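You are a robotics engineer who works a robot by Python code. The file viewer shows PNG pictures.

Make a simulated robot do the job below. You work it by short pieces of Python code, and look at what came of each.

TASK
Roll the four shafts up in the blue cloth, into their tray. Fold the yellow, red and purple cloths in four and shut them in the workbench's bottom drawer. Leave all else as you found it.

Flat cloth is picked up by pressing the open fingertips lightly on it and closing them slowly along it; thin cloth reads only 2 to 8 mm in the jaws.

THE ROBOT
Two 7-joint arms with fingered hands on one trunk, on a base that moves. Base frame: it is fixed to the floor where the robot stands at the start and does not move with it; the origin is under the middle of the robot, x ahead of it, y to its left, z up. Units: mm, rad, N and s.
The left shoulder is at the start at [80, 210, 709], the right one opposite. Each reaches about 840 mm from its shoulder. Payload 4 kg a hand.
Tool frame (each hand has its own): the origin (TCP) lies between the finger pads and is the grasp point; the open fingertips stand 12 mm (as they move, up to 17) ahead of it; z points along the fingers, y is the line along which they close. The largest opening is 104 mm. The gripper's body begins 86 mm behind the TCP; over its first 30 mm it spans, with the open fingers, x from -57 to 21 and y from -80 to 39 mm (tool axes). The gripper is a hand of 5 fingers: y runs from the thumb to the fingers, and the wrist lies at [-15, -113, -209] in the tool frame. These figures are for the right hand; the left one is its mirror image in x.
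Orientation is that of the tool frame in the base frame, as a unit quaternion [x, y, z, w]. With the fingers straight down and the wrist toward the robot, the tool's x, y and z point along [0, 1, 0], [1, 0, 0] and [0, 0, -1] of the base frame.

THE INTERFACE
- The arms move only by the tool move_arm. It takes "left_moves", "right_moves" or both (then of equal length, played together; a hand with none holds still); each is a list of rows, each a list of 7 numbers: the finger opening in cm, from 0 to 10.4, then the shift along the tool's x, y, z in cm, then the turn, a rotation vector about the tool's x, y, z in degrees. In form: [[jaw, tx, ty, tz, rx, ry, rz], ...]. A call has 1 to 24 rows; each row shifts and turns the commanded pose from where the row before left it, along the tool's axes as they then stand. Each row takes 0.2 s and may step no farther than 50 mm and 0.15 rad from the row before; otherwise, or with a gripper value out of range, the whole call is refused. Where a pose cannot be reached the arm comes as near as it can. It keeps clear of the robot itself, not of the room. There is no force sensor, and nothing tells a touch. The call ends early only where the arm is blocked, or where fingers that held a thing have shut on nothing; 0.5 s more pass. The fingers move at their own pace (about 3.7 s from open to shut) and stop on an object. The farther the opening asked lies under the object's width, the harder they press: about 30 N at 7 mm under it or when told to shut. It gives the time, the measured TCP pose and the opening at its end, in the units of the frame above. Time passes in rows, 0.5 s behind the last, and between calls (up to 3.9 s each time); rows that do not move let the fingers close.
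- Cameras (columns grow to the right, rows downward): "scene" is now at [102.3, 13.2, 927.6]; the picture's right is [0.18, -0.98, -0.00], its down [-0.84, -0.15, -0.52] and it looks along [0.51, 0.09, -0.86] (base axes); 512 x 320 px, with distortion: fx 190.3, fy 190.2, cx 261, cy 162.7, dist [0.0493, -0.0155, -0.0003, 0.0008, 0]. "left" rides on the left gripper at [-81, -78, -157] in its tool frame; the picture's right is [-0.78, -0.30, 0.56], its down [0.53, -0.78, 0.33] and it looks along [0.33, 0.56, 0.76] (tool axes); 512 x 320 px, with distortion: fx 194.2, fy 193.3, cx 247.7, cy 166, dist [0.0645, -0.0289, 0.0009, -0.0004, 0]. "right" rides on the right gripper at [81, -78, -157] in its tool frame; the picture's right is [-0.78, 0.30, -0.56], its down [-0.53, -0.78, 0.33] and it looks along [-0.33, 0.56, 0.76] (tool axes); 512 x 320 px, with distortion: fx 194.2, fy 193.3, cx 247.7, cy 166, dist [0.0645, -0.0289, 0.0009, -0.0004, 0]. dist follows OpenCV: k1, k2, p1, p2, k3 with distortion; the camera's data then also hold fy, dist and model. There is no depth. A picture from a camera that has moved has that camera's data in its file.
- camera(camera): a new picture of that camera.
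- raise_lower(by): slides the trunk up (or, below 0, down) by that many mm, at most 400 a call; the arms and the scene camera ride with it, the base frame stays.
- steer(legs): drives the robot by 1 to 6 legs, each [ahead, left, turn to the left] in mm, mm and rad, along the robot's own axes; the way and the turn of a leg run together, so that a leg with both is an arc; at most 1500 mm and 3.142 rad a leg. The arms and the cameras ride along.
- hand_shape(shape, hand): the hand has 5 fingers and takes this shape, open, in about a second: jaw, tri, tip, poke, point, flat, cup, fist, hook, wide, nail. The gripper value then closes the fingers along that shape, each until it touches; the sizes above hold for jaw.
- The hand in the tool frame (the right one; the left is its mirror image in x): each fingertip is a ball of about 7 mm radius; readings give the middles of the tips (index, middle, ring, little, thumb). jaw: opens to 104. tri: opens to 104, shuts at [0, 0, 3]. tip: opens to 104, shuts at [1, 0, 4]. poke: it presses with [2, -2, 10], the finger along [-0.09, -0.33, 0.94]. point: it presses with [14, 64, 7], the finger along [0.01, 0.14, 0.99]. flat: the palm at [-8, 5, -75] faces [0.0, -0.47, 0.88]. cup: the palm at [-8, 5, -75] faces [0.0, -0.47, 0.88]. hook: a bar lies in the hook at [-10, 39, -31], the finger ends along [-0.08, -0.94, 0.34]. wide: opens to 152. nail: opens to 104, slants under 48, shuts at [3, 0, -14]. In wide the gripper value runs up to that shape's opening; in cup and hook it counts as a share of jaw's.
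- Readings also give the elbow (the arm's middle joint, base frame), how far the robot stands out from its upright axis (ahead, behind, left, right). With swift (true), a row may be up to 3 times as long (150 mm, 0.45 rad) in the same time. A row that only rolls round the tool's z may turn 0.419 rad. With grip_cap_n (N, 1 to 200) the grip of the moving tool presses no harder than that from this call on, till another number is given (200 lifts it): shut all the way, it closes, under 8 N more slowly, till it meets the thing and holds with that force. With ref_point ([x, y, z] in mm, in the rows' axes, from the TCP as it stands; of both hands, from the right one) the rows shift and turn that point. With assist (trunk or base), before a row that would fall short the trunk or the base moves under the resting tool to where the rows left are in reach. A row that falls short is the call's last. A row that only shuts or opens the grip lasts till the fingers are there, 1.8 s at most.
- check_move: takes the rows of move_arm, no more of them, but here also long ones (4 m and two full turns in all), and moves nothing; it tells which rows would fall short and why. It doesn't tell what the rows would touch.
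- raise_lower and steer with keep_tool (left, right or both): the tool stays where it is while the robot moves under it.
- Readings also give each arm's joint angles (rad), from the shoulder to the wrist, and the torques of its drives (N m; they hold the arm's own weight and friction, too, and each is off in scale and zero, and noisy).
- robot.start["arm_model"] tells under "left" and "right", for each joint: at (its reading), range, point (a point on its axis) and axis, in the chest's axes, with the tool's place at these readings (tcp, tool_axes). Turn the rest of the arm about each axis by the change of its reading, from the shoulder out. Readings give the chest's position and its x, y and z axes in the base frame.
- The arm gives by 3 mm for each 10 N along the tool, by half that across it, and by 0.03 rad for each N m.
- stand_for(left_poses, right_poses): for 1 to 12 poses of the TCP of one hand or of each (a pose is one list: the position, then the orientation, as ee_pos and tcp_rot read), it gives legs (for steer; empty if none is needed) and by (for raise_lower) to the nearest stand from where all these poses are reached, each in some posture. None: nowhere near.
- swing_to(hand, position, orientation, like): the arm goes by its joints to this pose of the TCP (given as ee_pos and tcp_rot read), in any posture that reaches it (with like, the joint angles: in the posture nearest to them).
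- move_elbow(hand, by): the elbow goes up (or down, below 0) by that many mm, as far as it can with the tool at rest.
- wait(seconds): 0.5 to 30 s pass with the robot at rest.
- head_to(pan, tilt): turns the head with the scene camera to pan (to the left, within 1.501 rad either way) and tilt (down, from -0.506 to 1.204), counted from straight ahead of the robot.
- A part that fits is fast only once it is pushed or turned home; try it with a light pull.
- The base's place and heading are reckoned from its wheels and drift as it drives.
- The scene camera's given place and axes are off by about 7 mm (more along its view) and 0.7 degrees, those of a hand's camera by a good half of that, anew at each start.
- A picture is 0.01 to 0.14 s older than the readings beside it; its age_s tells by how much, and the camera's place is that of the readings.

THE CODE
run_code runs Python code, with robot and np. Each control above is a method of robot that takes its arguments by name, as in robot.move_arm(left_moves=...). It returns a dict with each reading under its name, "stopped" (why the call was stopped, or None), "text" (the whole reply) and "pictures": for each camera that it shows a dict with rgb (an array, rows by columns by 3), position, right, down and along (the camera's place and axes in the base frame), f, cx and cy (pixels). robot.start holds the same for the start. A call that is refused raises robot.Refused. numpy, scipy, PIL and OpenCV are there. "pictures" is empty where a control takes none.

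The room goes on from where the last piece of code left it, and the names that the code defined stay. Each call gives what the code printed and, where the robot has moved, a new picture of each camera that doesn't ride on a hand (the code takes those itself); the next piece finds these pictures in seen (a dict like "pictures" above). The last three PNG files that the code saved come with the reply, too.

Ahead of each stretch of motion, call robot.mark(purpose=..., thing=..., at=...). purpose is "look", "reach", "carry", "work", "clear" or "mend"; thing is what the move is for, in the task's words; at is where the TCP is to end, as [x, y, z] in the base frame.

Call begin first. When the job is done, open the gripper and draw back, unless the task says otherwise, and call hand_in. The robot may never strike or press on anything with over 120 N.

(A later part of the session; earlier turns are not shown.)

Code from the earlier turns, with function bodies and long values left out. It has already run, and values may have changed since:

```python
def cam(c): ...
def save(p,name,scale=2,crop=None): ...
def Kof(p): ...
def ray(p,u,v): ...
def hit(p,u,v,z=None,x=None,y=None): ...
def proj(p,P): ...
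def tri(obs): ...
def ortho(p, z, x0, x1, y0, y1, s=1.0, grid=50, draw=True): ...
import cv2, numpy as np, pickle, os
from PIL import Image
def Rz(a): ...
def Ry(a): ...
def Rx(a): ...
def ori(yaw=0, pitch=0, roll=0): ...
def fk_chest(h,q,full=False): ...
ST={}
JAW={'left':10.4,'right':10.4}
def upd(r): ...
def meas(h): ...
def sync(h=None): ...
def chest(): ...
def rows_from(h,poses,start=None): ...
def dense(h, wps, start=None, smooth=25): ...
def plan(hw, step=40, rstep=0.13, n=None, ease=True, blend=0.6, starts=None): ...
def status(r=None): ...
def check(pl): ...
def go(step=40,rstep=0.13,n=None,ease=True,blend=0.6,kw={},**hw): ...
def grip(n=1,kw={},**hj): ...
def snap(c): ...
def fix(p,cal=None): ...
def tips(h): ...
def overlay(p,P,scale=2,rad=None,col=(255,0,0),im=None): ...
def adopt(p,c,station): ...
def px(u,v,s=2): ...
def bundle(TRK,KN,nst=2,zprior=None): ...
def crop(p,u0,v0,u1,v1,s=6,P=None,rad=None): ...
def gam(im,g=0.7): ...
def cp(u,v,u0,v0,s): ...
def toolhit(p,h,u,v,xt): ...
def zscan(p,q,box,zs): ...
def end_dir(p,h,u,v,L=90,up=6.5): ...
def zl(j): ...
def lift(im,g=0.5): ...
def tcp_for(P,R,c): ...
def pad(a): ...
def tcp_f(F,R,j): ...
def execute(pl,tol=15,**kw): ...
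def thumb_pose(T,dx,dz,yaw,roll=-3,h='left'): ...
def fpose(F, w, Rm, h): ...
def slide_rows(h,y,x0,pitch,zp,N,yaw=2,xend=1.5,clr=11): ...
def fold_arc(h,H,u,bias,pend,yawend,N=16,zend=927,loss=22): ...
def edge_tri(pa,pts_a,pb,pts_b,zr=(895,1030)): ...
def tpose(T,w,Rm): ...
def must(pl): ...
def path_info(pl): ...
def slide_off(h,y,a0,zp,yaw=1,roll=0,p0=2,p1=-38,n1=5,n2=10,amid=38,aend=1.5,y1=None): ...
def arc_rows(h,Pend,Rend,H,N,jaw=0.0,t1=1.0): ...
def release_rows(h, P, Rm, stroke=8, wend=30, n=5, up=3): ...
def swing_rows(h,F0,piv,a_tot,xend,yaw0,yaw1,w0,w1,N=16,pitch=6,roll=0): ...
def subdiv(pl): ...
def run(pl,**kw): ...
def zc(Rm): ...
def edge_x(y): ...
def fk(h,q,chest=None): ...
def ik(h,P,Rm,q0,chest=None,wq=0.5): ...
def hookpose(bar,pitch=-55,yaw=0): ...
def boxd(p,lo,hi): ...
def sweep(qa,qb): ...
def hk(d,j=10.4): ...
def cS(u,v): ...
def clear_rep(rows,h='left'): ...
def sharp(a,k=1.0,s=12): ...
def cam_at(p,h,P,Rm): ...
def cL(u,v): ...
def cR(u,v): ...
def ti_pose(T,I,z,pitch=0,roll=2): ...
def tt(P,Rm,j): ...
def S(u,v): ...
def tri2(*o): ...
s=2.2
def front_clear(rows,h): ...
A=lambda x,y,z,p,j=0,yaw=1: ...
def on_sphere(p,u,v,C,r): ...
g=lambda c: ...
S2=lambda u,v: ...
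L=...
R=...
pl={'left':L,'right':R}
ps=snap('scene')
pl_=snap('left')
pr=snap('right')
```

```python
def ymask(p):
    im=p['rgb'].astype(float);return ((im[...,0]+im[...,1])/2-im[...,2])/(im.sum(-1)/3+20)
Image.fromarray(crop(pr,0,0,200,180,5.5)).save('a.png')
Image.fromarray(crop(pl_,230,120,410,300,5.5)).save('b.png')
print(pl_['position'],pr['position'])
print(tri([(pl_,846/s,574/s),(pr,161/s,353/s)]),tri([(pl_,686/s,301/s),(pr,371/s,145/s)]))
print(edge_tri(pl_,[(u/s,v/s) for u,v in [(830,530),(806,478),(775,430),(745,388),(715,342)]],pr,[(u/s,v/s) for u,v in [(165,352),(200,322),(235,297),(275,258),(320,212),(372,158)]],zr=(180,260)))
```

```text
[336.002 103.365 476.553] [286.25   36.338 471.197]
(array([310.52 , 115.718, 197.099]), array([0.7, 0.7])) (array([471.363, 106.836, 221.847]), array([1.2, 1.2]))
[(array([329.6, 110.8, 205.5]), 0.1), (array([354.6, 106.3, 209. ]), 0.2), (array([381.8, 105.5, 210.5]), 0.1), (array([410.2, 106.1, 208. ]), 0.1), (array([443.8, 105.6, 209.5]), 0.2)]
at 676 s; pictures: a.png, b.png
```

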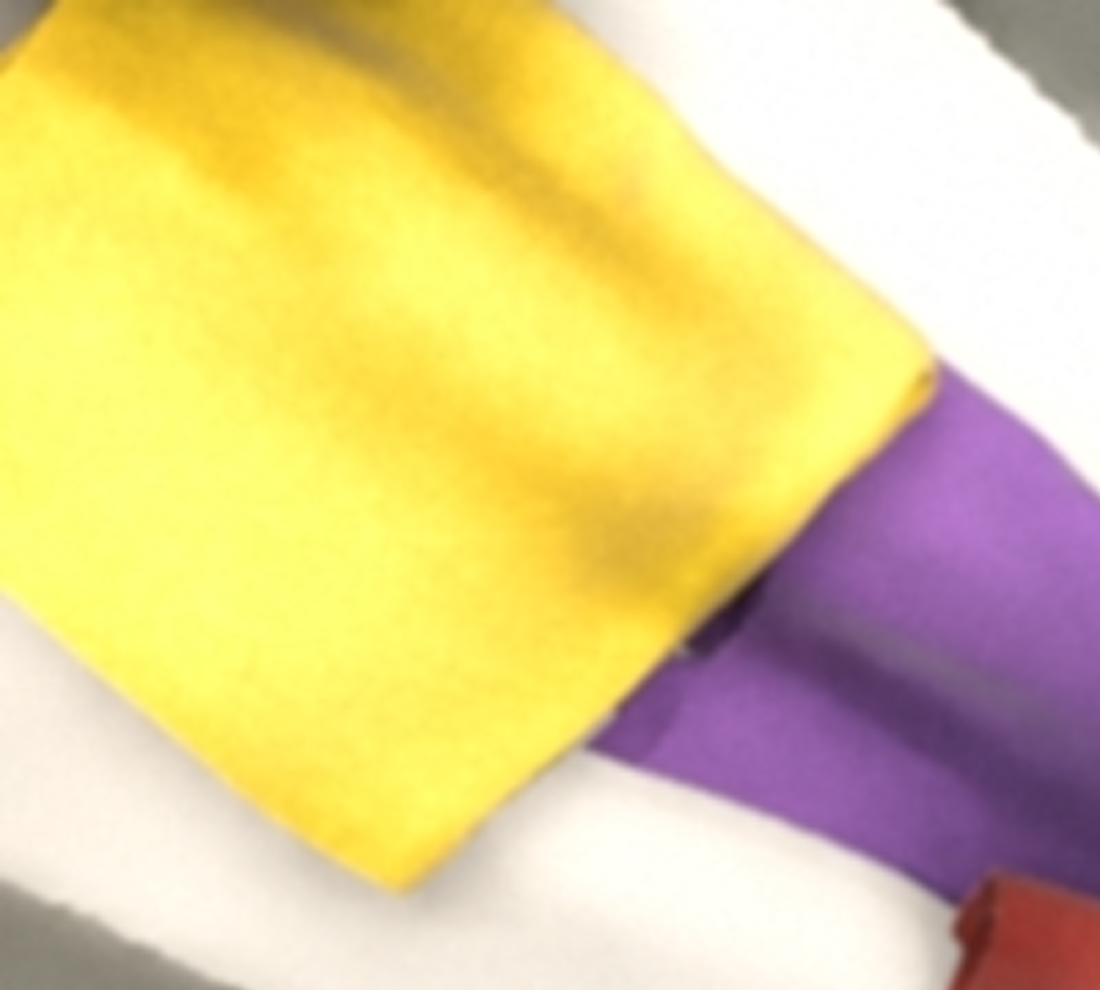

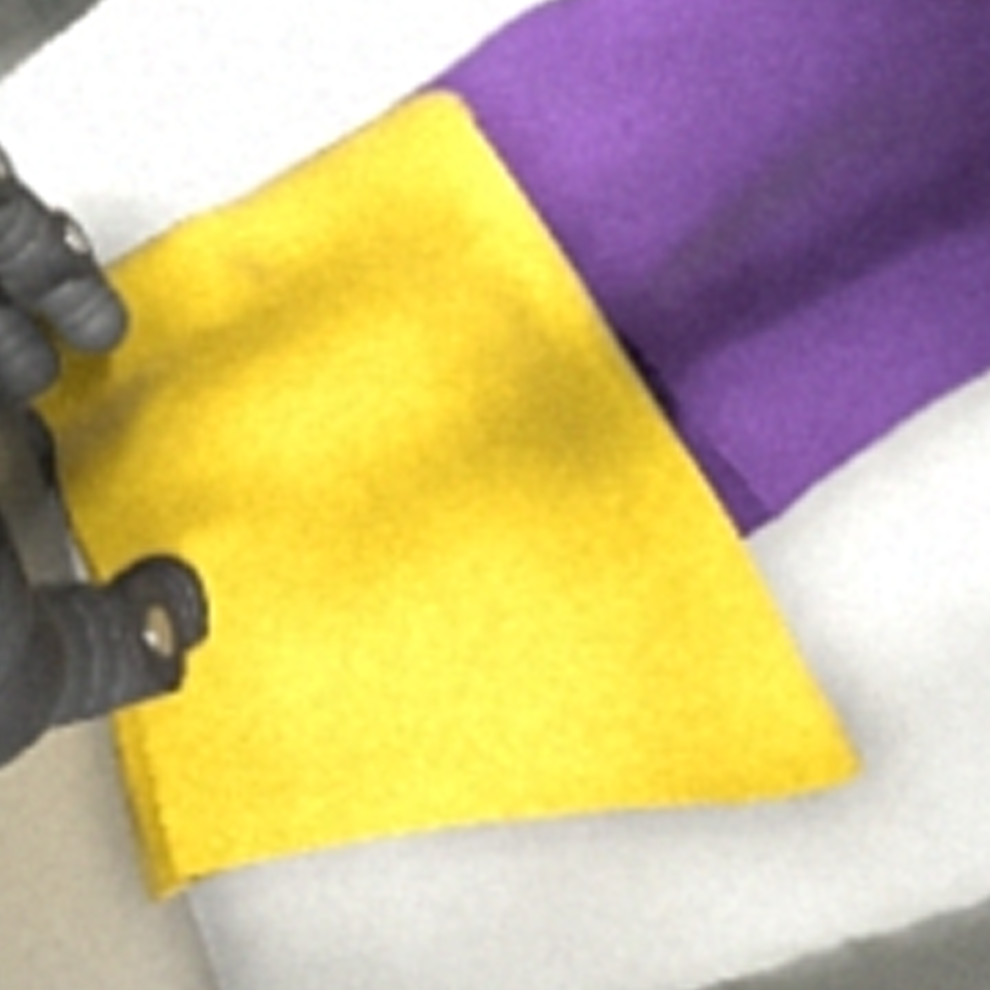

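```python
robot.mark(purpose='mend',thing='red cloth',at=[225,20,250])
upd(robot.hand_shape(shape='point',hand='left'));sync();status();print(ST['left_fingertips'],JAW)
for h in ('left','right'): print([ (np.round(j['range'],2).tolist()) for j in robot.start['arm_model'][h]['joints']] if 'joints' in robot.start['arm_model'][h] else robot.start['arm_model'][h].keys())
```

```text
t=677.3 | L [400.9 186.4 313.6] w=0.0 err [0. 0. 0.] 0.0deg | R [340.4 -43.1 304.1] w=40.3 err [0. 0. 0.] 0.0deg 
[[-14.3, 64.1, -0.7], [9.9, -7.2, -55.7], [25.3, -10.8, -57.5], [38.3, -10.0, -62.7], [-18.2, 32.3, -27.2]] {'left': 4.0, 'right': 4.0}
dict_keys(['at', 'range', 'point', 'axis', 'slides', 'tcp', 'tool_axes'])
dict_keys(['at', 'range', 'point', 'axis', 'slides', 'tcp', 'tool_axes'])
at 677 s; pictures: scene
```

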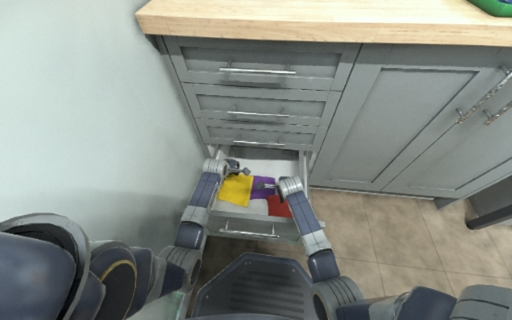

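```python
TIP=np.array([-14.3,64.1,-0.7])
def pp(x,y,z,p,yaw=0,roll=0):
    Rm=ori(yaw,p,roll);return (np.array([x,y,z],float)-Rm@TIP,Rm,10.4)
def fr(x,y,z,p,w=40,yaw=0): return fpose([x,y,z],w,ori(yaw,p),'right')
print(np.round(robot.start['arm_model']['right']['range'],2).tolist())
print(tips('left')[0])
pl=plan({'left':[pp(400,140,310,14),pp(310,50,270,34),pp(262,7,212,42)],
         'right':[A(318,-75,410,2,4.0),A(265,-100,490,-12,4.0),fr(160,-105,485,-30)]},n=14)
for h in pl: clear_rep(pl[h],h);print(front_clear(pl[h],h))
r=check(pl)
for a,b in zip(pl['left'],pl['right']):
    cl=a[0]+a[1]@np.array([-81,-78,-157]);cr=b[0]+b[1]@np.array([81,-78,-157])
    print(np.round(cl).tolist(),np.round(b[0]).tolist(),np.round(cr).tolist(),round(np.linalg.norm(cl-cr)),round(min(np.linalg.norm(cl-(b[0]+b[1]@np.array([-15,-113*t,-209*t]))) for t in np.linspace(0,1,10))))
```

```text
[[-1.87, 1.87], [-1.15, 2.16], [-2.57, 2.57], [0.03, 2.57], [-2.86, 2.86], [-2.01, 2.01], [-3.0, 3.0]]
[465.13  173.281 309.577]
[393, 182, 315] 0 96 70 | [377, 174, 318] 0 100 77 | [361, 166, 321] 0 104 84 | [345, 158, 323] 0 107 91 | [328, 143, 322] 0 109 100 | [310, 123, 318] 0 109 109 | [291, 102, 314] 0 107 116 | [272, 82, 309] 0 104 123 | [257, 65, 302] 0 100 128 | [246, 54, 293] 0 92 132 | [237, 44, 282] 0 84 136 | [228, 35, 271] 0 76 142 | [218, 26, 260] 0 67 149 | [214, 21, 254] 0 63 153 | 
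[95, 94, 88, 83, 79, 70, 55, 41, 29, 20, 13, 5, -2, -6]
[338, -47, 317] 0 100 110 | [332, -55, 344] 0 118 103 | [326, -63, 370] 0 137 95 | [320, -71, 396] 0 156 90 | [311, -78, 419] 0 173 95 | [300, -84, 438] 0 189 106 | [287, -89, 456] 0 205 119 | [275, -95, 475] 0 223 133 | [258, -99, 486] 0 238 154 | [232, -101, 486] 0 246 183 | [204, -102, 483] 0 256 214 | [176, -103, 480] 0 271 245 | [148, -104, 476] 0 290 276 | [134, -105, 475] 0 301 292 | 
[59, 66, 61, 61, 58, 50, 48, 53, 53, 39, 32, 34, 52, 63]
14 rows; every row is in reach
left fingertips at the last pose, as now bent (base frame): [[262.0, 8.0, 212.0], [246.0, 32.0, 300.0], [244.0, 47.0, 304.0], [247.0, 60.0, 308.0], [255.0, 4.0, 253.0]]
right fingertips at the last pose, as now bent (base frame): [[160.0, -99.0, 485.0], [160.0, -116.0, 485.0], [159.0, -133.0, 489.0], [154.0, -148.0, 500.0], [112.0, -105.0, 458.0]]
[332.0, 100.0, 479.0] [338.0, -47.0, 317.0] [281.0, 33.0, 484.0] 85 171
[322.0, 93.0, 484.0] [332.0, -55.0, 344.0] [270.0, 25.0, 509.0] 89 169
[313.0, 85.0, 489.0] [326.0, -63.0, 370.0] [260.0, 17.0, 533.0] 97 168
[305.0, 76.0, 493.0] [320.0, -71.0, 396.0] [249.0, 9.0, 557.0] 108 166
[298.0, 62.0, 495.0] [311.0, -78.0, 419.0] [233.0, 2.0, 576.0] 120 157
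[293.0, 42.0, 493.0] [300.0, -84.0, 438.0] [213.0, -4.0, 591.0] 135 143
[288.0, 21.0, 489.0] [287.0, -89.0, 456.0] [192.0, -10.0, 604.0] 153 127
[284.0, 1.0, 484.0] [275.0, -95.0, 475.0] [172.0, -16.0, 617.0] 175 112
[279.0, -16.0, 476.0] [258.0, -99.0, 486.0] [146.0, -20.0, 622.0] 197 101
[275.0, -27.0, 465.0] [232.0, -101.0, 486.0] [112.0, -22.0, 615.0] 221 101
[271.0, -37.0, 454.0] [204.0, -102.0, 483.0] [76.0, -22.0, 603.0] 246 109
[267.0, -46.0, 442.0] [176.0, -103.0, 480.0] [40.0, -23.0, 591.0] 272 122
[263.0, -55.0, 429.0] [148.0, -104.0, 476.0] [6.0, -24.0, 578.0] 299 140
[261.0, -60.0, 423.0] [134.0, -105.0, 475.0] [-12.0, -24.0, 572.0] 313 149
at 677 s; pictures: scene
```

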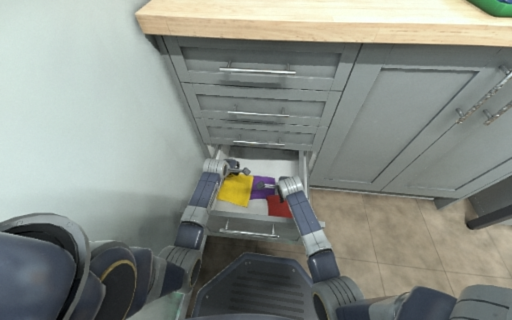

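```python
robot.mark(purpose='mend',thing='red cloth',at=[217,21,252])
pl=plan({'left':[pp(400,140,310,14),pp(312,50,268,36),pp(262,7,206,45)],
         'right':[A(318,-75,410,2,4.0),A(265,-100,490,-12,4.0),fr(160,-105,485,-30)]},n=14)
clear_rep(pl['left'][-4:]);run(pl);status();print(tips('left')[0],ST['left_elbow'],ST['right_elbow'],ST['right_joint angles'],ST['stands out'])
ps=snap('scene');pl_=snap('left');save(g(pl_['rgb']),'b.png',2.2)
Image.fromarray(g(ortho(pl_,188,200,420,-140,140,3.5,grid=20))).save('a.png')
```

```text
[239, 44, 280] 0 84 126 | [230, 35, 268] 0 75 133 | [221, 26, 257] 0 67 141 | [216, 21, 251] 0 62 145 | 
14 rows; every row is in reach
left fingertips at the last pose, as now bent (base frame): [[262.0, 8.0, 206.0], [250.0, 32.0, 295.0], [249.0, 47.0, 299.0], [252.0, 60.0, 303.0], [257.0, 4.0, 247.0]]
right fingertips at the last pose, as now bent (base frame): [[160.0, -99.0, 485.0], [160.0, -116.0, 485.0], [158.0, -133.0, 489.0], [153.0, -148.0, 499.0], [111.0, -105.0, 458.0]]
t=680.6 | L [215.8  21.1 251. ] w=0.0 err [-0.4 -0.2  0.2] 0.3deg | R [ 133.8 -105.4  475.3] w=40.3 err [-0.6 -0.4  0.5] 0.2deg 
t=680.6 | L [215.8  21.1 251. ] w=0.0 err [-0.4 -0.2  0.2] 0.3deg | R [ 133.8 -105.4  475.3] w=40.3 err [-0.6 -0.4  0.5] 0.2deg 
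[260.471   7.735 206.675] [28.0, 178.0, 550.0] [-129.0, -415.0, 613.0] [-1.194, -0.665, -0.222, 2.114, -1.321, -1.353, 1.599] [470.0, 270.0, 290.0, 470.0]
at 681 s; pictures: scene, b.png, a.png
```

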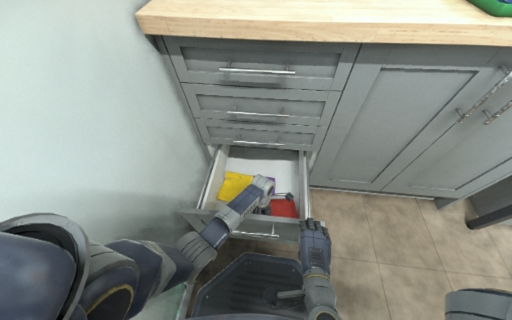

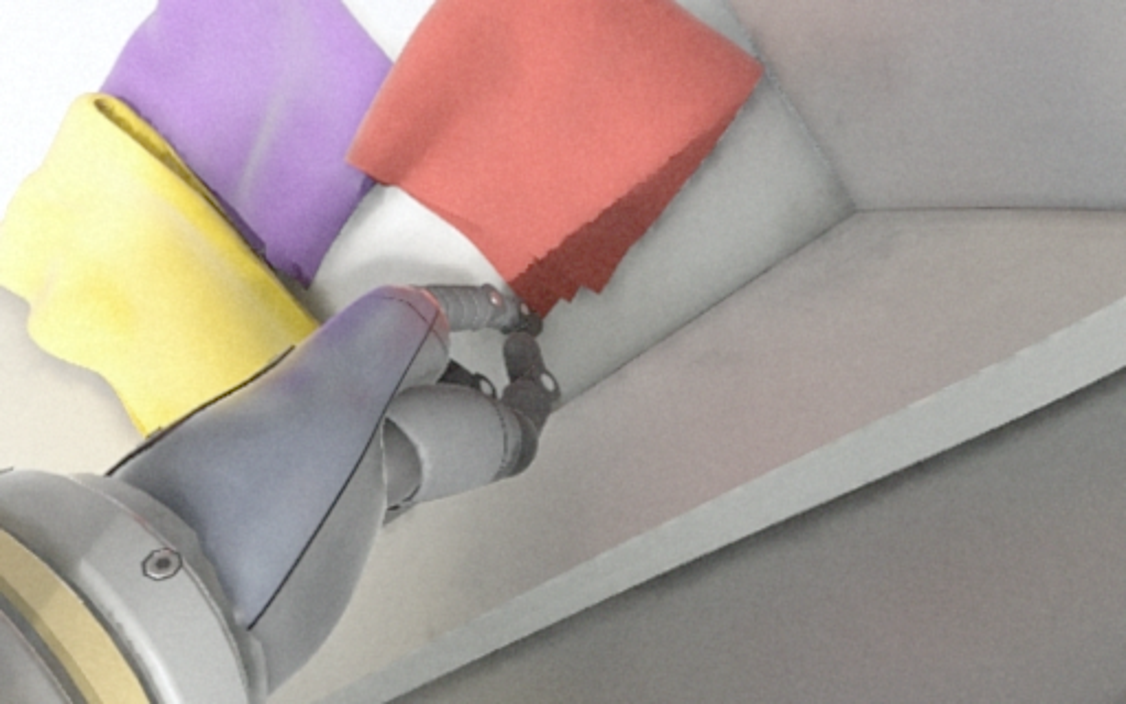

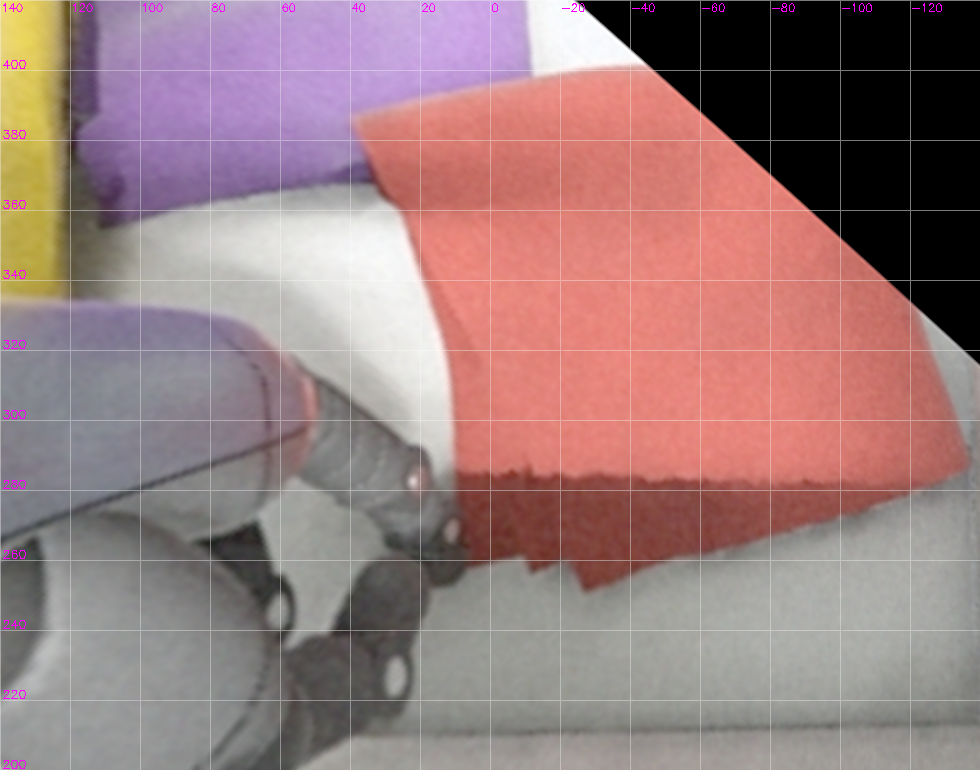

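```python
rows=[pp(267,5,200,45),pp(268,4,195,45),pp(268,4,191.5,45)]+[pp(268-6*k/5,4-23*k/5,191.5,45) for k in range(1,6)]
clear_rep(rows);run({'left':rows});status();print(tips('left')[0],ST['left_fingertips'][0])
pl_=snap('left');save(g(pl_['rgb']),'b.png',2.2)
Image.fromarray(g(ortho(pl_,188,200,420,-140,140,3.5,grid=20))).save('a.png')
```

```text
[221, 19, 245] 0 61 144 | [222, 18, 240] 0 59 145 | [222, 18, 236] 0 57 147 | [221, 14, 236] 0 57 148 | [220, 9, 236] 0 57 149 | [219, 4, 236] 0 57 150 | [217, 0, 236] 0 57 151 | [216, -5, 236] 0 56 152 | 
8 rows; every row is in reach
left fingertips at the last pose, as now bent (base frame): [[260.0, -18.0, 191.0], [251.0, 6.0, 281.0], [253.0, 21.0, 288.0], [256.0, 33.0, 290.0], [257.0, -21.0, 233.0]]
t=682.6 | L [217.5  -4.8 238. ] w=96.1 err [ 1.3 -0.1  1.7] 0.5deg | R [ 134.1 -105.2  475.2] w=40.3 err [-0.3 -0.2  0.4] 0.2deg 
t=682.6 | L [217.5  -4.8 238. ] w=96.1 err [ 1.3 -0.1  1.7] 0.5deg | R [ 134.1 -105.2  475.2] w=40.3 err [-0.3 -0.2  0.4] 0.2deg 
[260.784 -17.551 193.832] [-12.9, 61.8, 1.1]
at 683 s; pictures: scene, b.png, a.png
```

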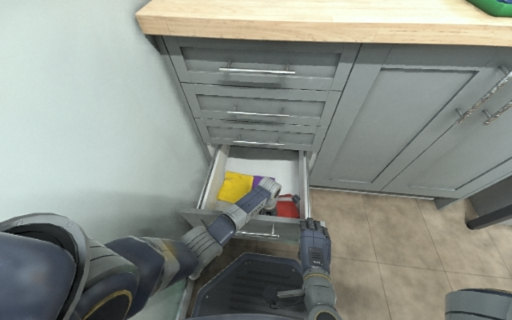

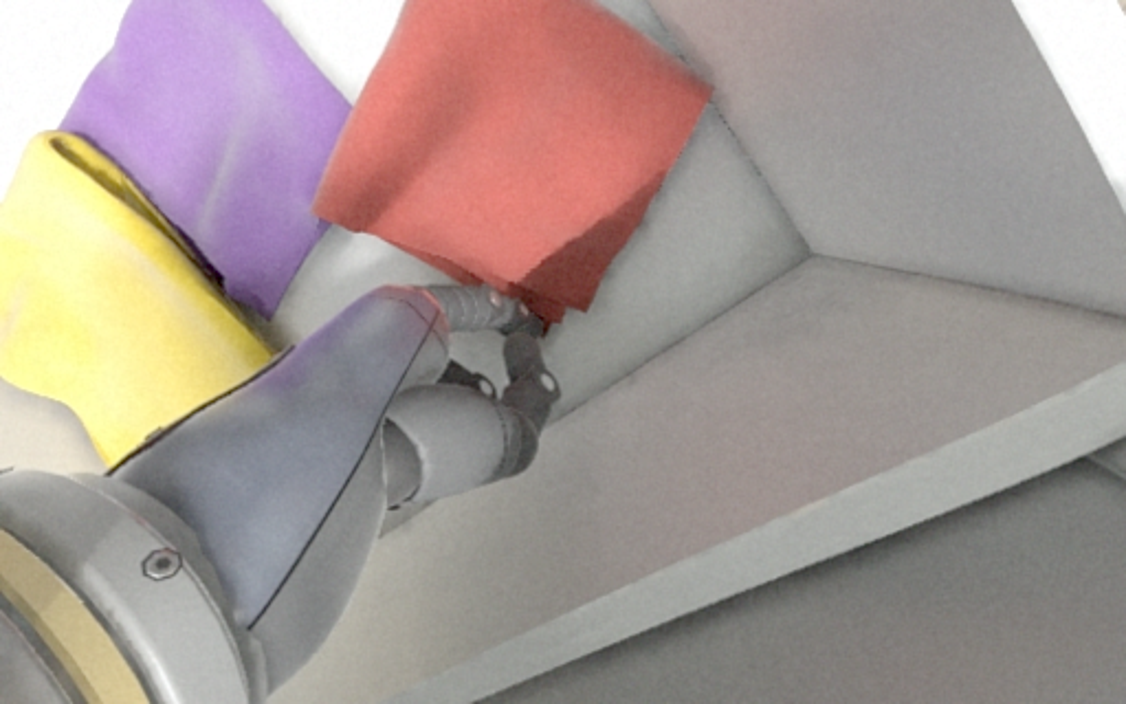

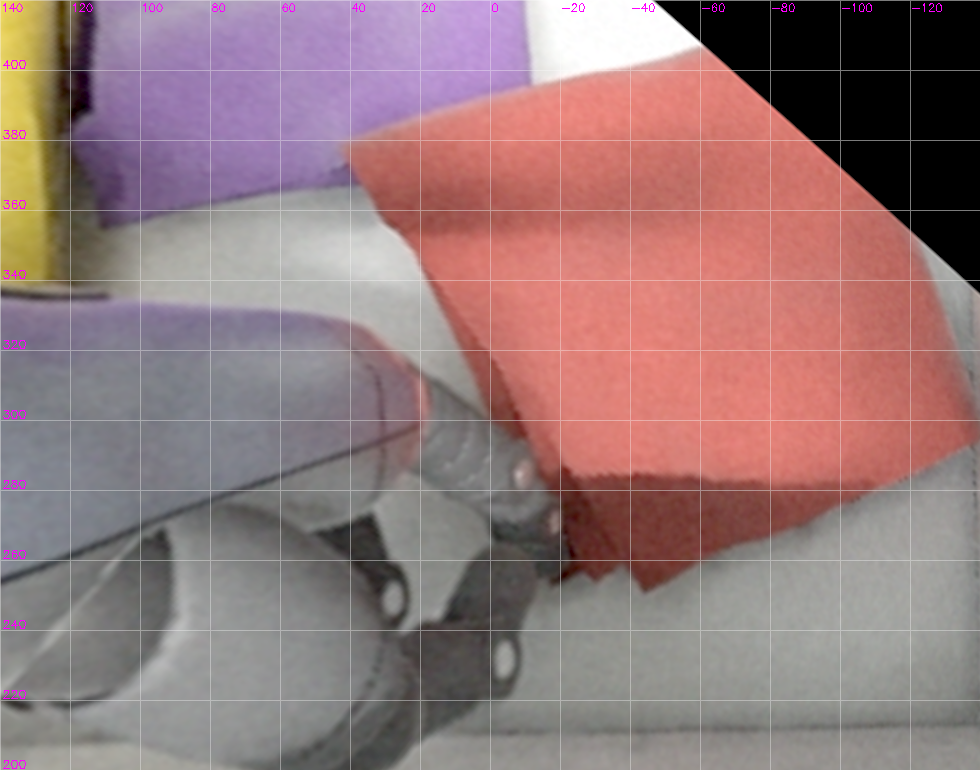

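```python
robot.mark(purpose='clear',thing='red cloth',at=[260,60,345])
rows=[pp(263,-18,199,45),pp(265,-15,210,45),pp(272,-5,230,43),pp(285,12,255,39),pp(300,32,283,34),pp(315,50,310,29)]
clear_rep(rows);run({'left':rows});status()
ps=snap('scene');pl_=snap('left');save(g(pl_['rgb']),'b.png',2.2)
Image.fromarray(g(ortho(pl_,190,200,520,-140,280,2.5,grid=20))).save('a.png')
```

```text
[217, -4, 244] 0 61 148 | [219, -1, 255] 0 68 141 | [225, 9, 273] 0 79 134 | [235, 26, 295] 0 94 132 | [246, 46, 318] 0 110 136 | [259, 64, 340] 0 126 133 | 
6 rows; every row is in reach
left fingertips at the last pose, as now bent (base frame): [[313.0, 51.0, 310.0], [280.0, 74.0, 394.0], [280.0, 89.0, 400.0], [282.0, 101.0, 404.0], [299.0, 47.0, 349.0]]
t=684.3 | L [258.7  64.7 340.4] w=96.1 err [ 0.1  0.4 -0.1] 0.2deg | R [ 134.1 -105.3  475.2] w=40.3 err [-0.3 -0.3  0.4] 0.2deg 
t=684.3 | L [258.7  64.7 340.4] w=96.1 err [ 0.1  0.4 -0.1] 0.2deg | R [ 134.1 -105.3  475.2] w=40.3 err [-0.3 -0.3  0.4] 0.2deg
at 684 s; pictures: scene, b.png, a.png
```

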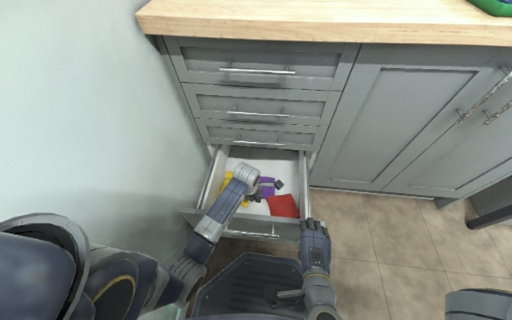

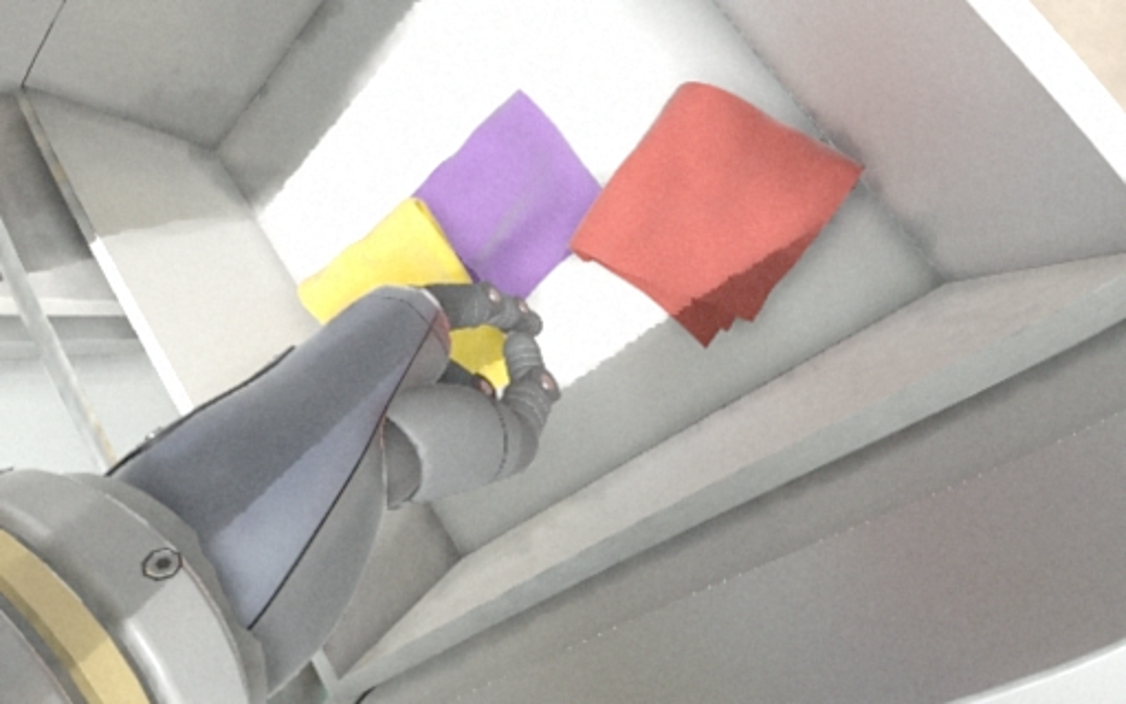

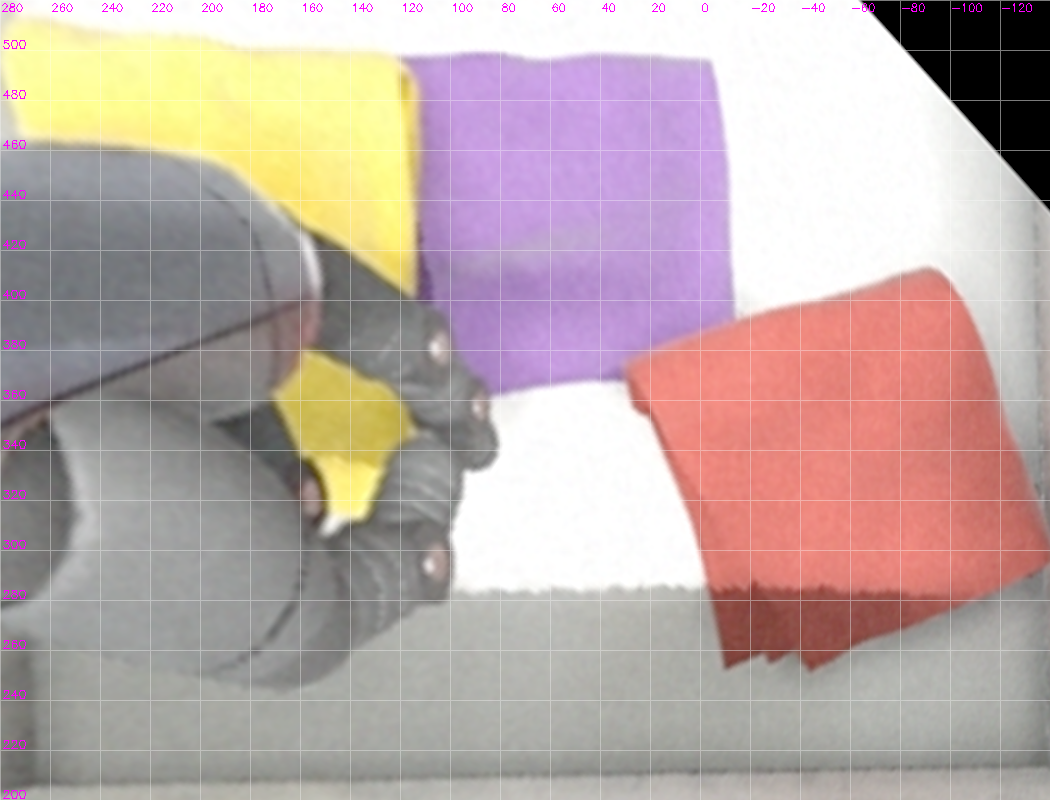

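```python
robot.mark(purpose='reach',thing="workbench's bottom drawer",at=[140,-105,408])
pl=plan({'left':[A(290,130,450,10,10.4,0),A(270,205,565,-16,10.4,0)],'right':[fr(156,-105,450,-31),fr(162,-105,419,-32)]},n=9)
for h in pl: clear_rep(pl[h],h)
print(front_clear(pl['left'],'left'))
run(pl);status();print(tips('right'),ST['left_elbow'],ST['right_elbow'],ST['right_joint angles'],ST['stands out'])
ps=snap('scene');pr=snap('right');save(pr,'c.png',2.2);Image.fromarray(crop(ps,160,110,360,270,5)).save('a.png')
```

```text
[263, 73, 355] 0 136 132 | [271, 90, 383] 0 155 124 | [279, 107, 411] 0 173 111 | [286, 124, 439] 0 189 107 | [287, 141, 467] 0 208 110 | [282, 159, 495] 0 230 122 | [277, 178, 523] 0 251 139 | [272, 196, 551] 0 270 162 | [270, 205, 565] 0 280 175 | 
[134, -105, 470] 0 299 292 | [133, -105, 461] 0 295 293 | [132, -105, 452] 0 292 295 | [131, -105, 443] 0 288 296 | [131, -105, 435] 0 285 296 | [133, -105, 427] 0 281 296 | [134, -105, 419] 0 276 295 | [136, -105, 412] 0 273 295 | [137, -105, 408] 0 271 295 | 
[28, 32, 38, 54, 69, 81, 96, 116, 126]
9 rows; every row is in reach
left fingertips at the last pose, as now bent (base frame): [[330.0, 190.0, 583.0], [247.0, 214.0, 618.0], [243.0, 229.0, 623.0], [242.0, 241.0, 627.0], [292.0, 187.0, 600.0]]
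right fingertips at the last pose, as now bent (base frame): [[161.0, -99.0, 419.0], [161.0, -116.0, 419.0], [160.0, -133.0, 423.0], [155.0, -148.0, 433.0], [114.0, -105.0, 390.0]]
t=686.6 | L [270.  204.3 565.8] w=96.1 err [ 0.  -0.7  0.8] 0.2deg | R [ 136.7 -104.9  407.9] w=40.3 err [-0.   0.1 -0. ] 0.3deg 
t=686.6 | L [270.  204.3 565.8] w=96.1 err [ 0.  -0.7  0.8] 0.2deg | R [ 136.7 -104.9  407.9] w=40.3 err [-0.   0.1 -0. ] 0.3deg 
[[ 161.491  -98.619  418.543]
 [ 161.819 -116.018  418.876]
 [ 160.558 -132.614  422.341]
 [ 154.766 -148.004  433.114]
 [ 114.592 -105.088  390.798]] [-126.0, 180.0, 544.0] [-127.0, -405.0, 604.0] [-1.187, -0.62, -0.195, 1.85, -1.388, -1.285, 1.819] [480.0, 270.0, 290.0, 460.0]
at 687 s; pictures: scene, c.png, a.png
```

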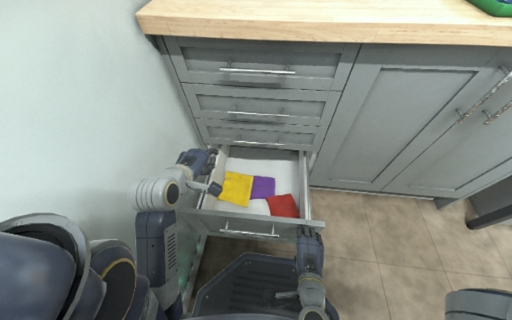

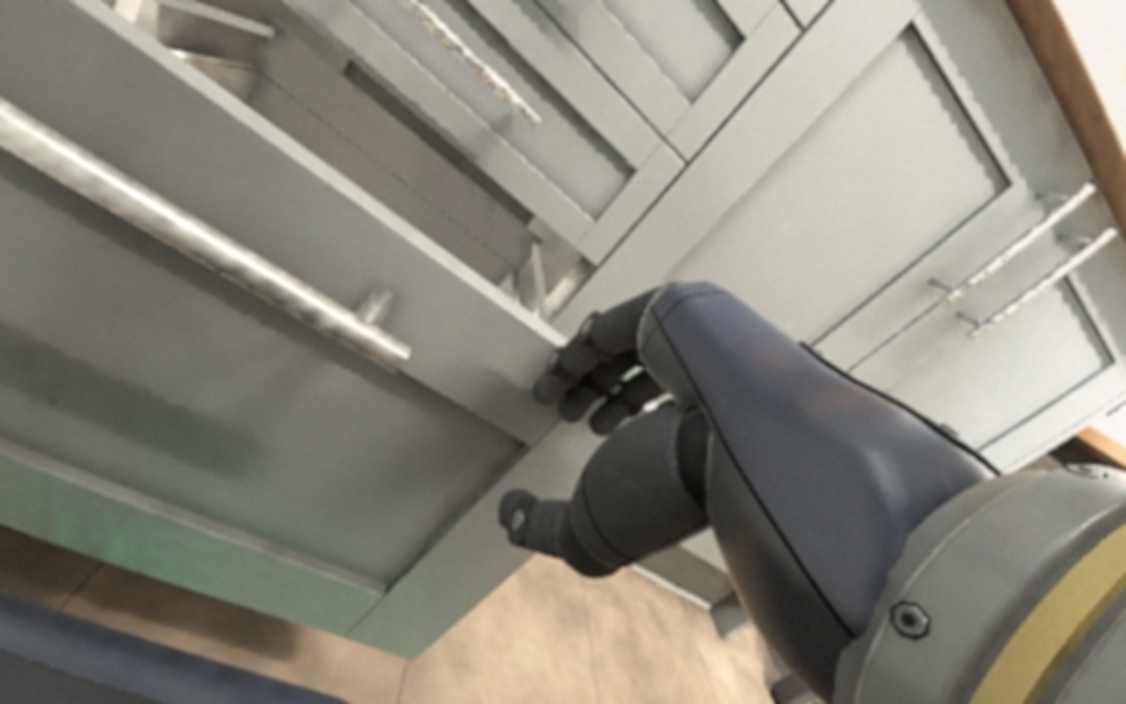

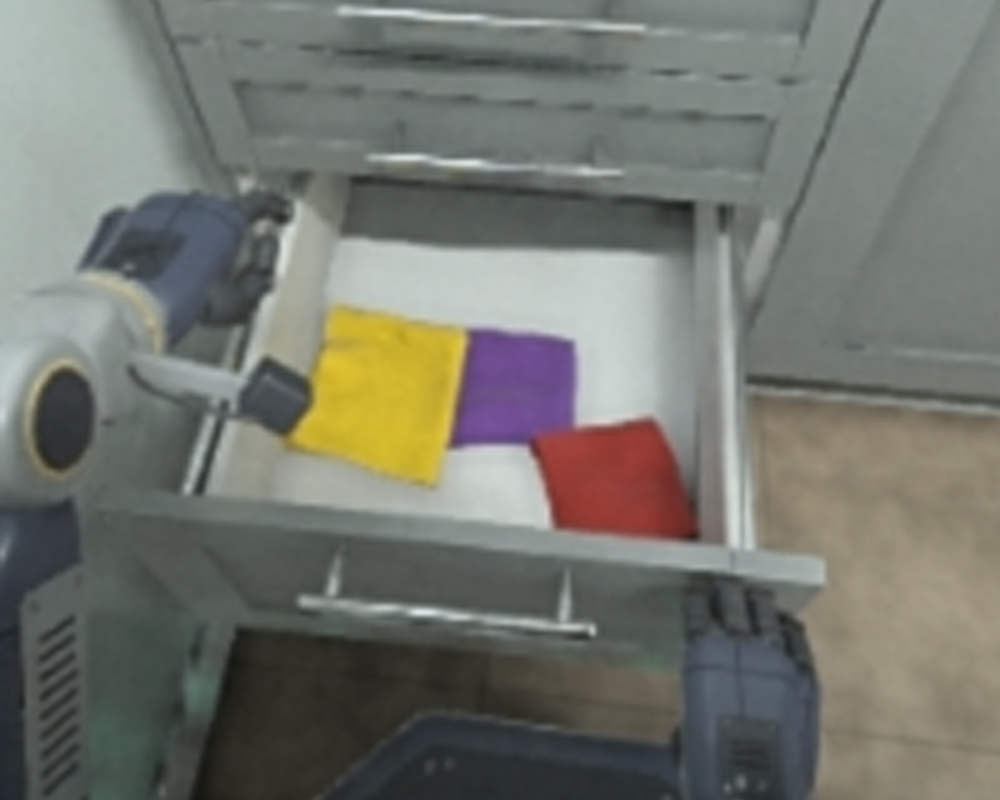

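```python
robot.mark(purpose='work',thing="workbench's bottom drawer",at=[467,-105,400])
xs=[168,175,184,197,215,238,264,292,320,348,375,400,422,440,454,465,473,479,483,486]
rows=[fr(x,-105,418,-32-20*(x-162)/(486-162)) for x in xs]
clear_rep(rows,'right')
run({'right':rows});status();print(tips('right'),ST['right_joint torques'],ST['stopped'],ST['robot x, y, heading'])
ps=snap('scene');pr=snap('right');pl_=snap('left');save(pr,'c.png',2.2);save(pl_,'b.png',2.2);Image.fromarray(crop(ps,160,60,360,220,5)).save('a.png')
```

```text
[143, -105, 407] 0 265 289 | [150, -105, 407] 0 259 283 | [159, -105, 406] 0 250 274 | [172, -105, 406] 0 238 262 | [190, -105, 406] 0 221 245 | [214, -105, 405] 0 200 224 | [240, -105, 404] 0 175 200 | [269, -105, 404] 0 149 174 | [297, -105, 403] 0 122 149 | [325, -105, 402] 0 95 124 | [353, -105, 401] 0 68 101 | [378, -105, 401] 0 44 80 | [401, -105, 400] 0 23 65 | [419, -105, 400] 0 10 55 | [433, -105, 400] 0 10 46 | [445, -105, 399] 0 11 39 | [453, -105, 399] 0 11 35 | [459, -105, 399] 0 13 31 | [463, -105, 399] 0 12 27 | [466, -105, 399] 0 13 25 | 
20 rows; every row is in reach
right fingertips at the last pose, as now bent (base frame): [[486.0, -99.0, 417.0], [486.0, -116.0, 417.0], [483.0, -133.0, 420.0], [474.0, -148.0, 428.0], [451.0, -105.0, 374.0]]
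t=690.9 | L [270.3 204.1 565.3] w=96.1 err [ 0.3 -0.9  0.3] 0.2deg | R [ 466.4 -104.5  397.9] w=41.8 err [ 0.4  0.5 -1. ] 0.2deg 
t=690.9 | L [270.3 204.1 565.3] w=96.1 err [ 0.3 -0.9  0.3] 0.2deg | R [ 466.4 -104.5  397.9] w=41.8 err [ 0.4  0.5 -1. ] 0.2deg 
[[ 485.988  -98.241  416.46 ]
 [ 486.156 -115.639  416.892]
 [ 483.75  -132.231  419.712]
 [ 474.567 -147.605  427.822]
 [ 450.492 -104.279  373.146]] [0.05, 6.58, -0.93, 6.58, -0.29, -1.2, 0.01] None [-136.8, -20.6, 0.002]
at 691 s; pictures: scene, c.png, b.png, a.png
```

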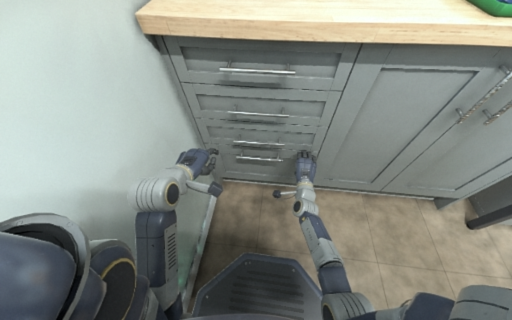

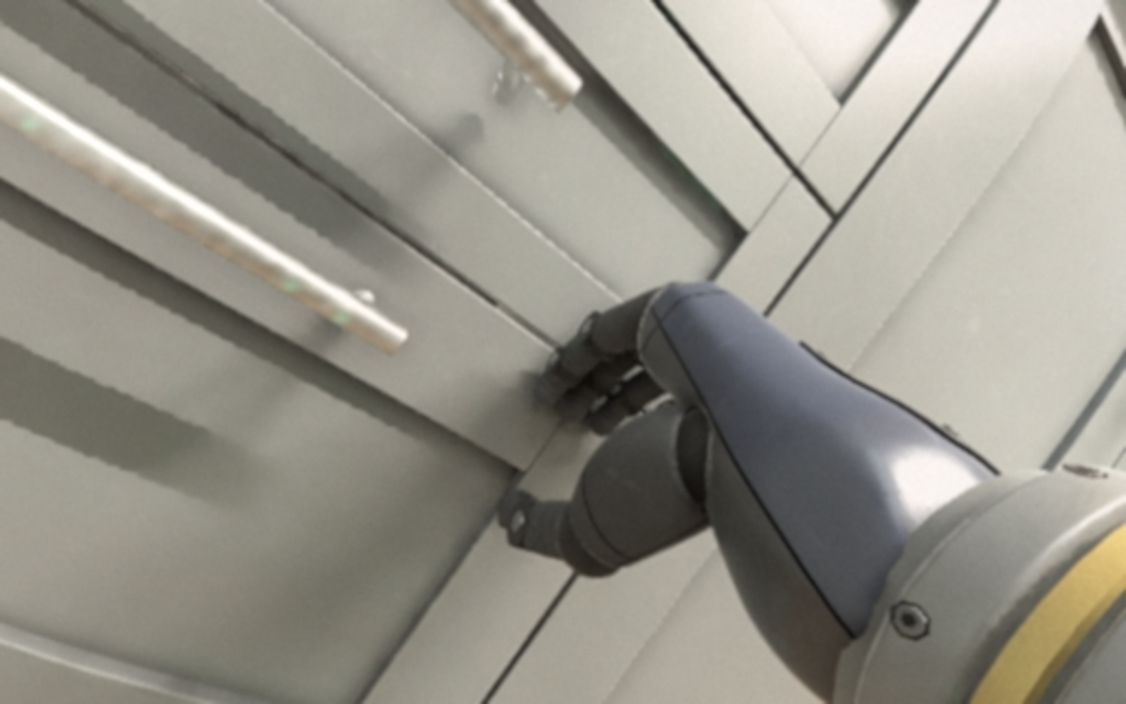

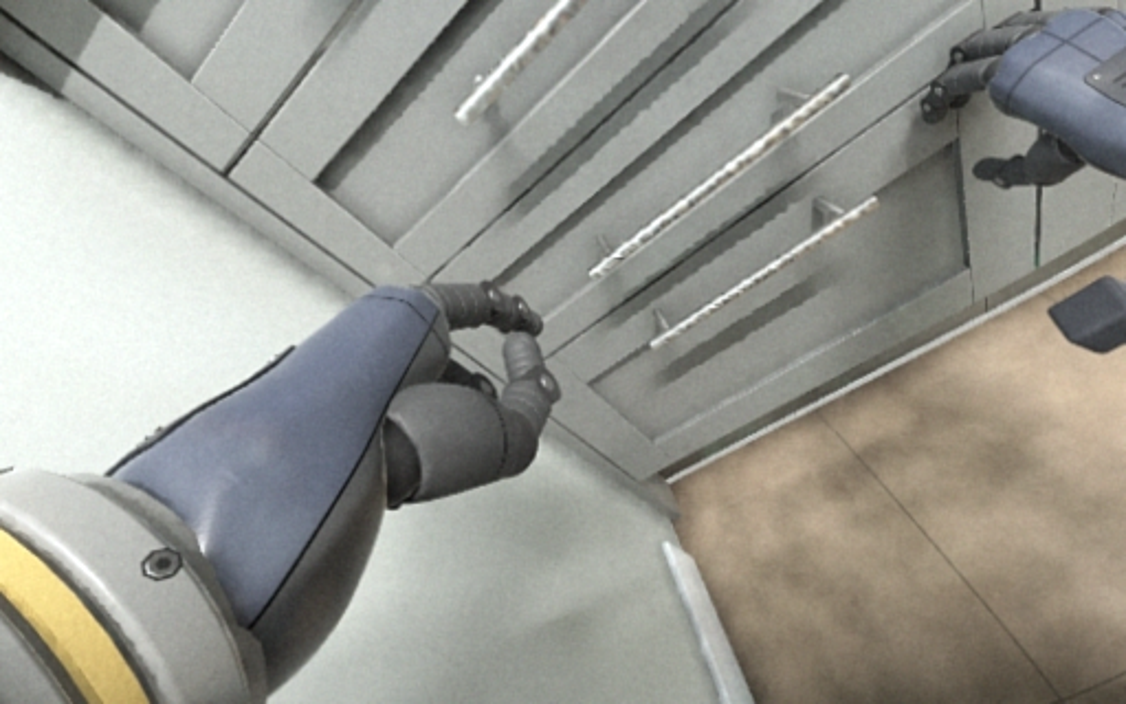

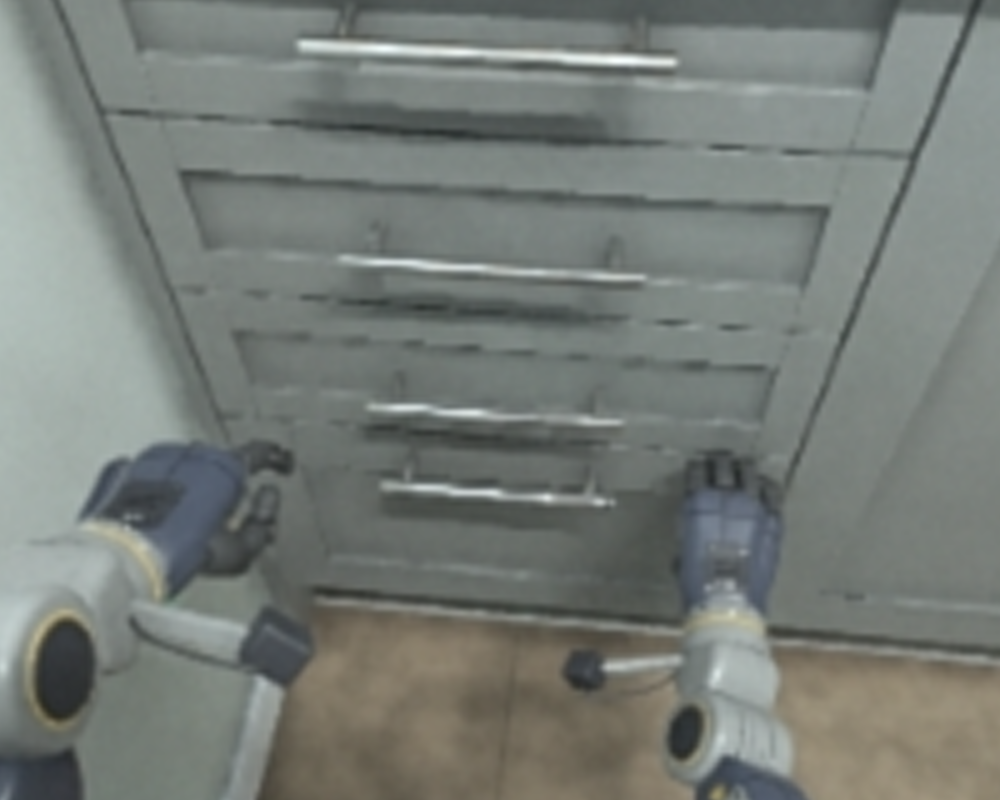

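```python
p0=np.array(ST['right_ee_pos'])
run({'right':[fr(x,-105,418,-52) for x in (489,492,494)]});print(np.array(ST['right_ee_pos'])-p0,tips('right')[:2],ST['right_joint torques'])
pr=snap('right');pl_=snap('left');save(pr,'c.png',2.2)
```

```text
3 rows; every row is in reach
right fingertips at the last pose, as now bent (base frame): [[494.0, -99.0, 417.0], [494.0, -116.0, 417.0], [491.0, -133.0, 420.0], [482.0, -148.0, 428.0], [458.0, -105.0, 373.0]]
t=692.0 | L [269.5 204.1 565.6] w=96.1 err [-0.5 -0.9  0.6] 0.2deg | R [ 469.6 -105.3  400.1] w=40.0 err [-4.4 -0.3  1.2] 0.8deg 
[ 3.2 -0.8  2.2] [[ 486.045  -99.095  416.577]
 [ 486.809 -116.391  417.362]] [1.54, 9.96, 0.19, 6.76, -0.09, -0.76, 0.03]
at 692 s; pictures: scene, c.png
```

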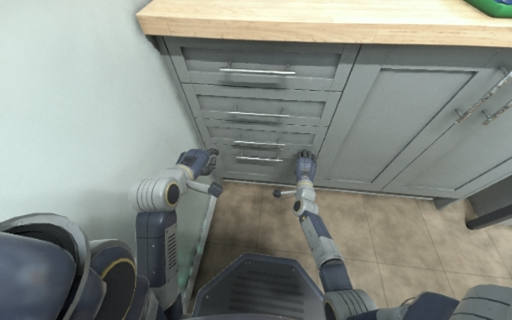

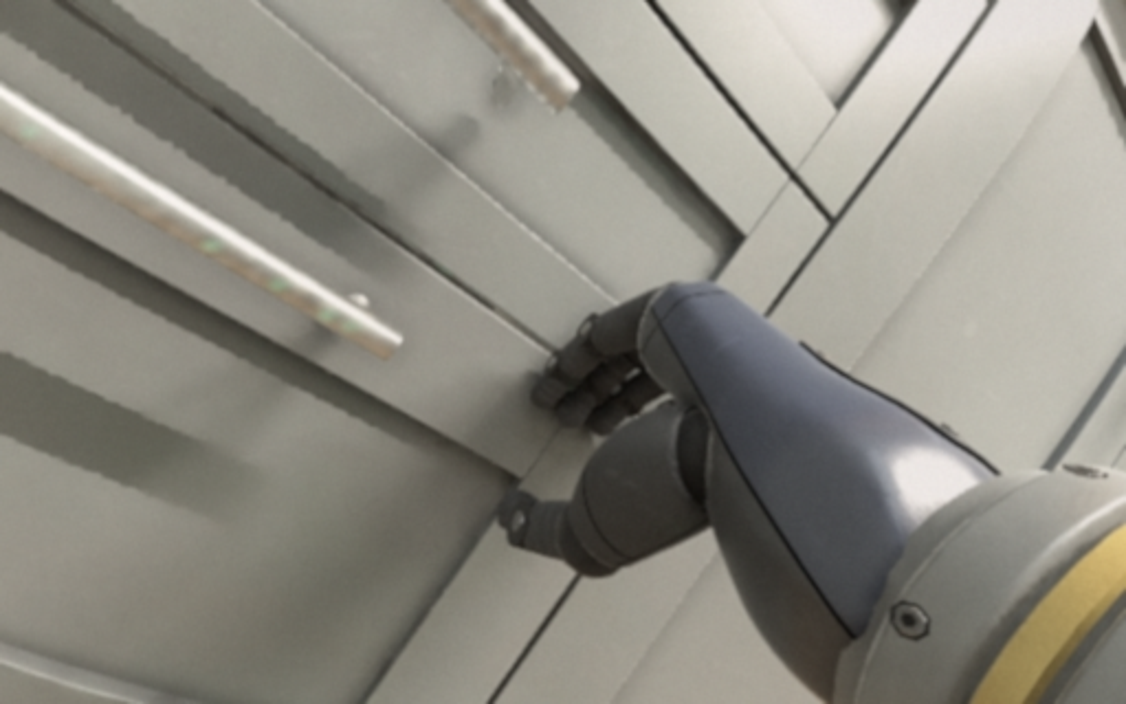

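```python
robot.mark(purpose='clear',thing="workbench's bottom drawer",at=[300,-200,540])
a=[fr(484,-105,418,-52),fr(465,-107,420,-51,45)]
b=plan({'right':[A(380,-140,450,-42,7.0,0),A(300,-200,540,-25,10.4,0)]},n=8,starts={'right':a[-1][:2]})['right']
run({'right':a+b})
upd(robot.hand_shape(shape='jaw',hand='left'));sync();status()
ps=snap('scene');pr=snap('right');pl_=snap('left');save(pr,'c.png',2.2);save(pl_,'b.png',2.2);save(ps,'a.png',2.2)
```

```text
10 rows; every row is in reach
right fingertips at the last pose, as now bent (base frame): [[323.0, -194.0, 547.0], [323.0, -211.0, 547.0], [325.0, -228.0, 551.0], [321.0, -243.0, 562.0], [275.0, -200.0, 524.0]]
t=694.5 | L [270.3 203.9 565.4] w=96.1 err [ 0.3 -1.1  0.4] 0.2deg | R [ 299.8 -199.3  539. ] w=101.9 err [-0.2  0.7 -1. ] 0.3deg 
t=695.4 | L [270.2 203.9 565.3] w=92.9 err [0. 0. 0.] 0.0deg | R [ 300.1 -199.6  539.3] w=101.9 err [0. 0. 0.] 0.0deg
at 697 s; pictures: scene, c.png, b.png, a.png
```

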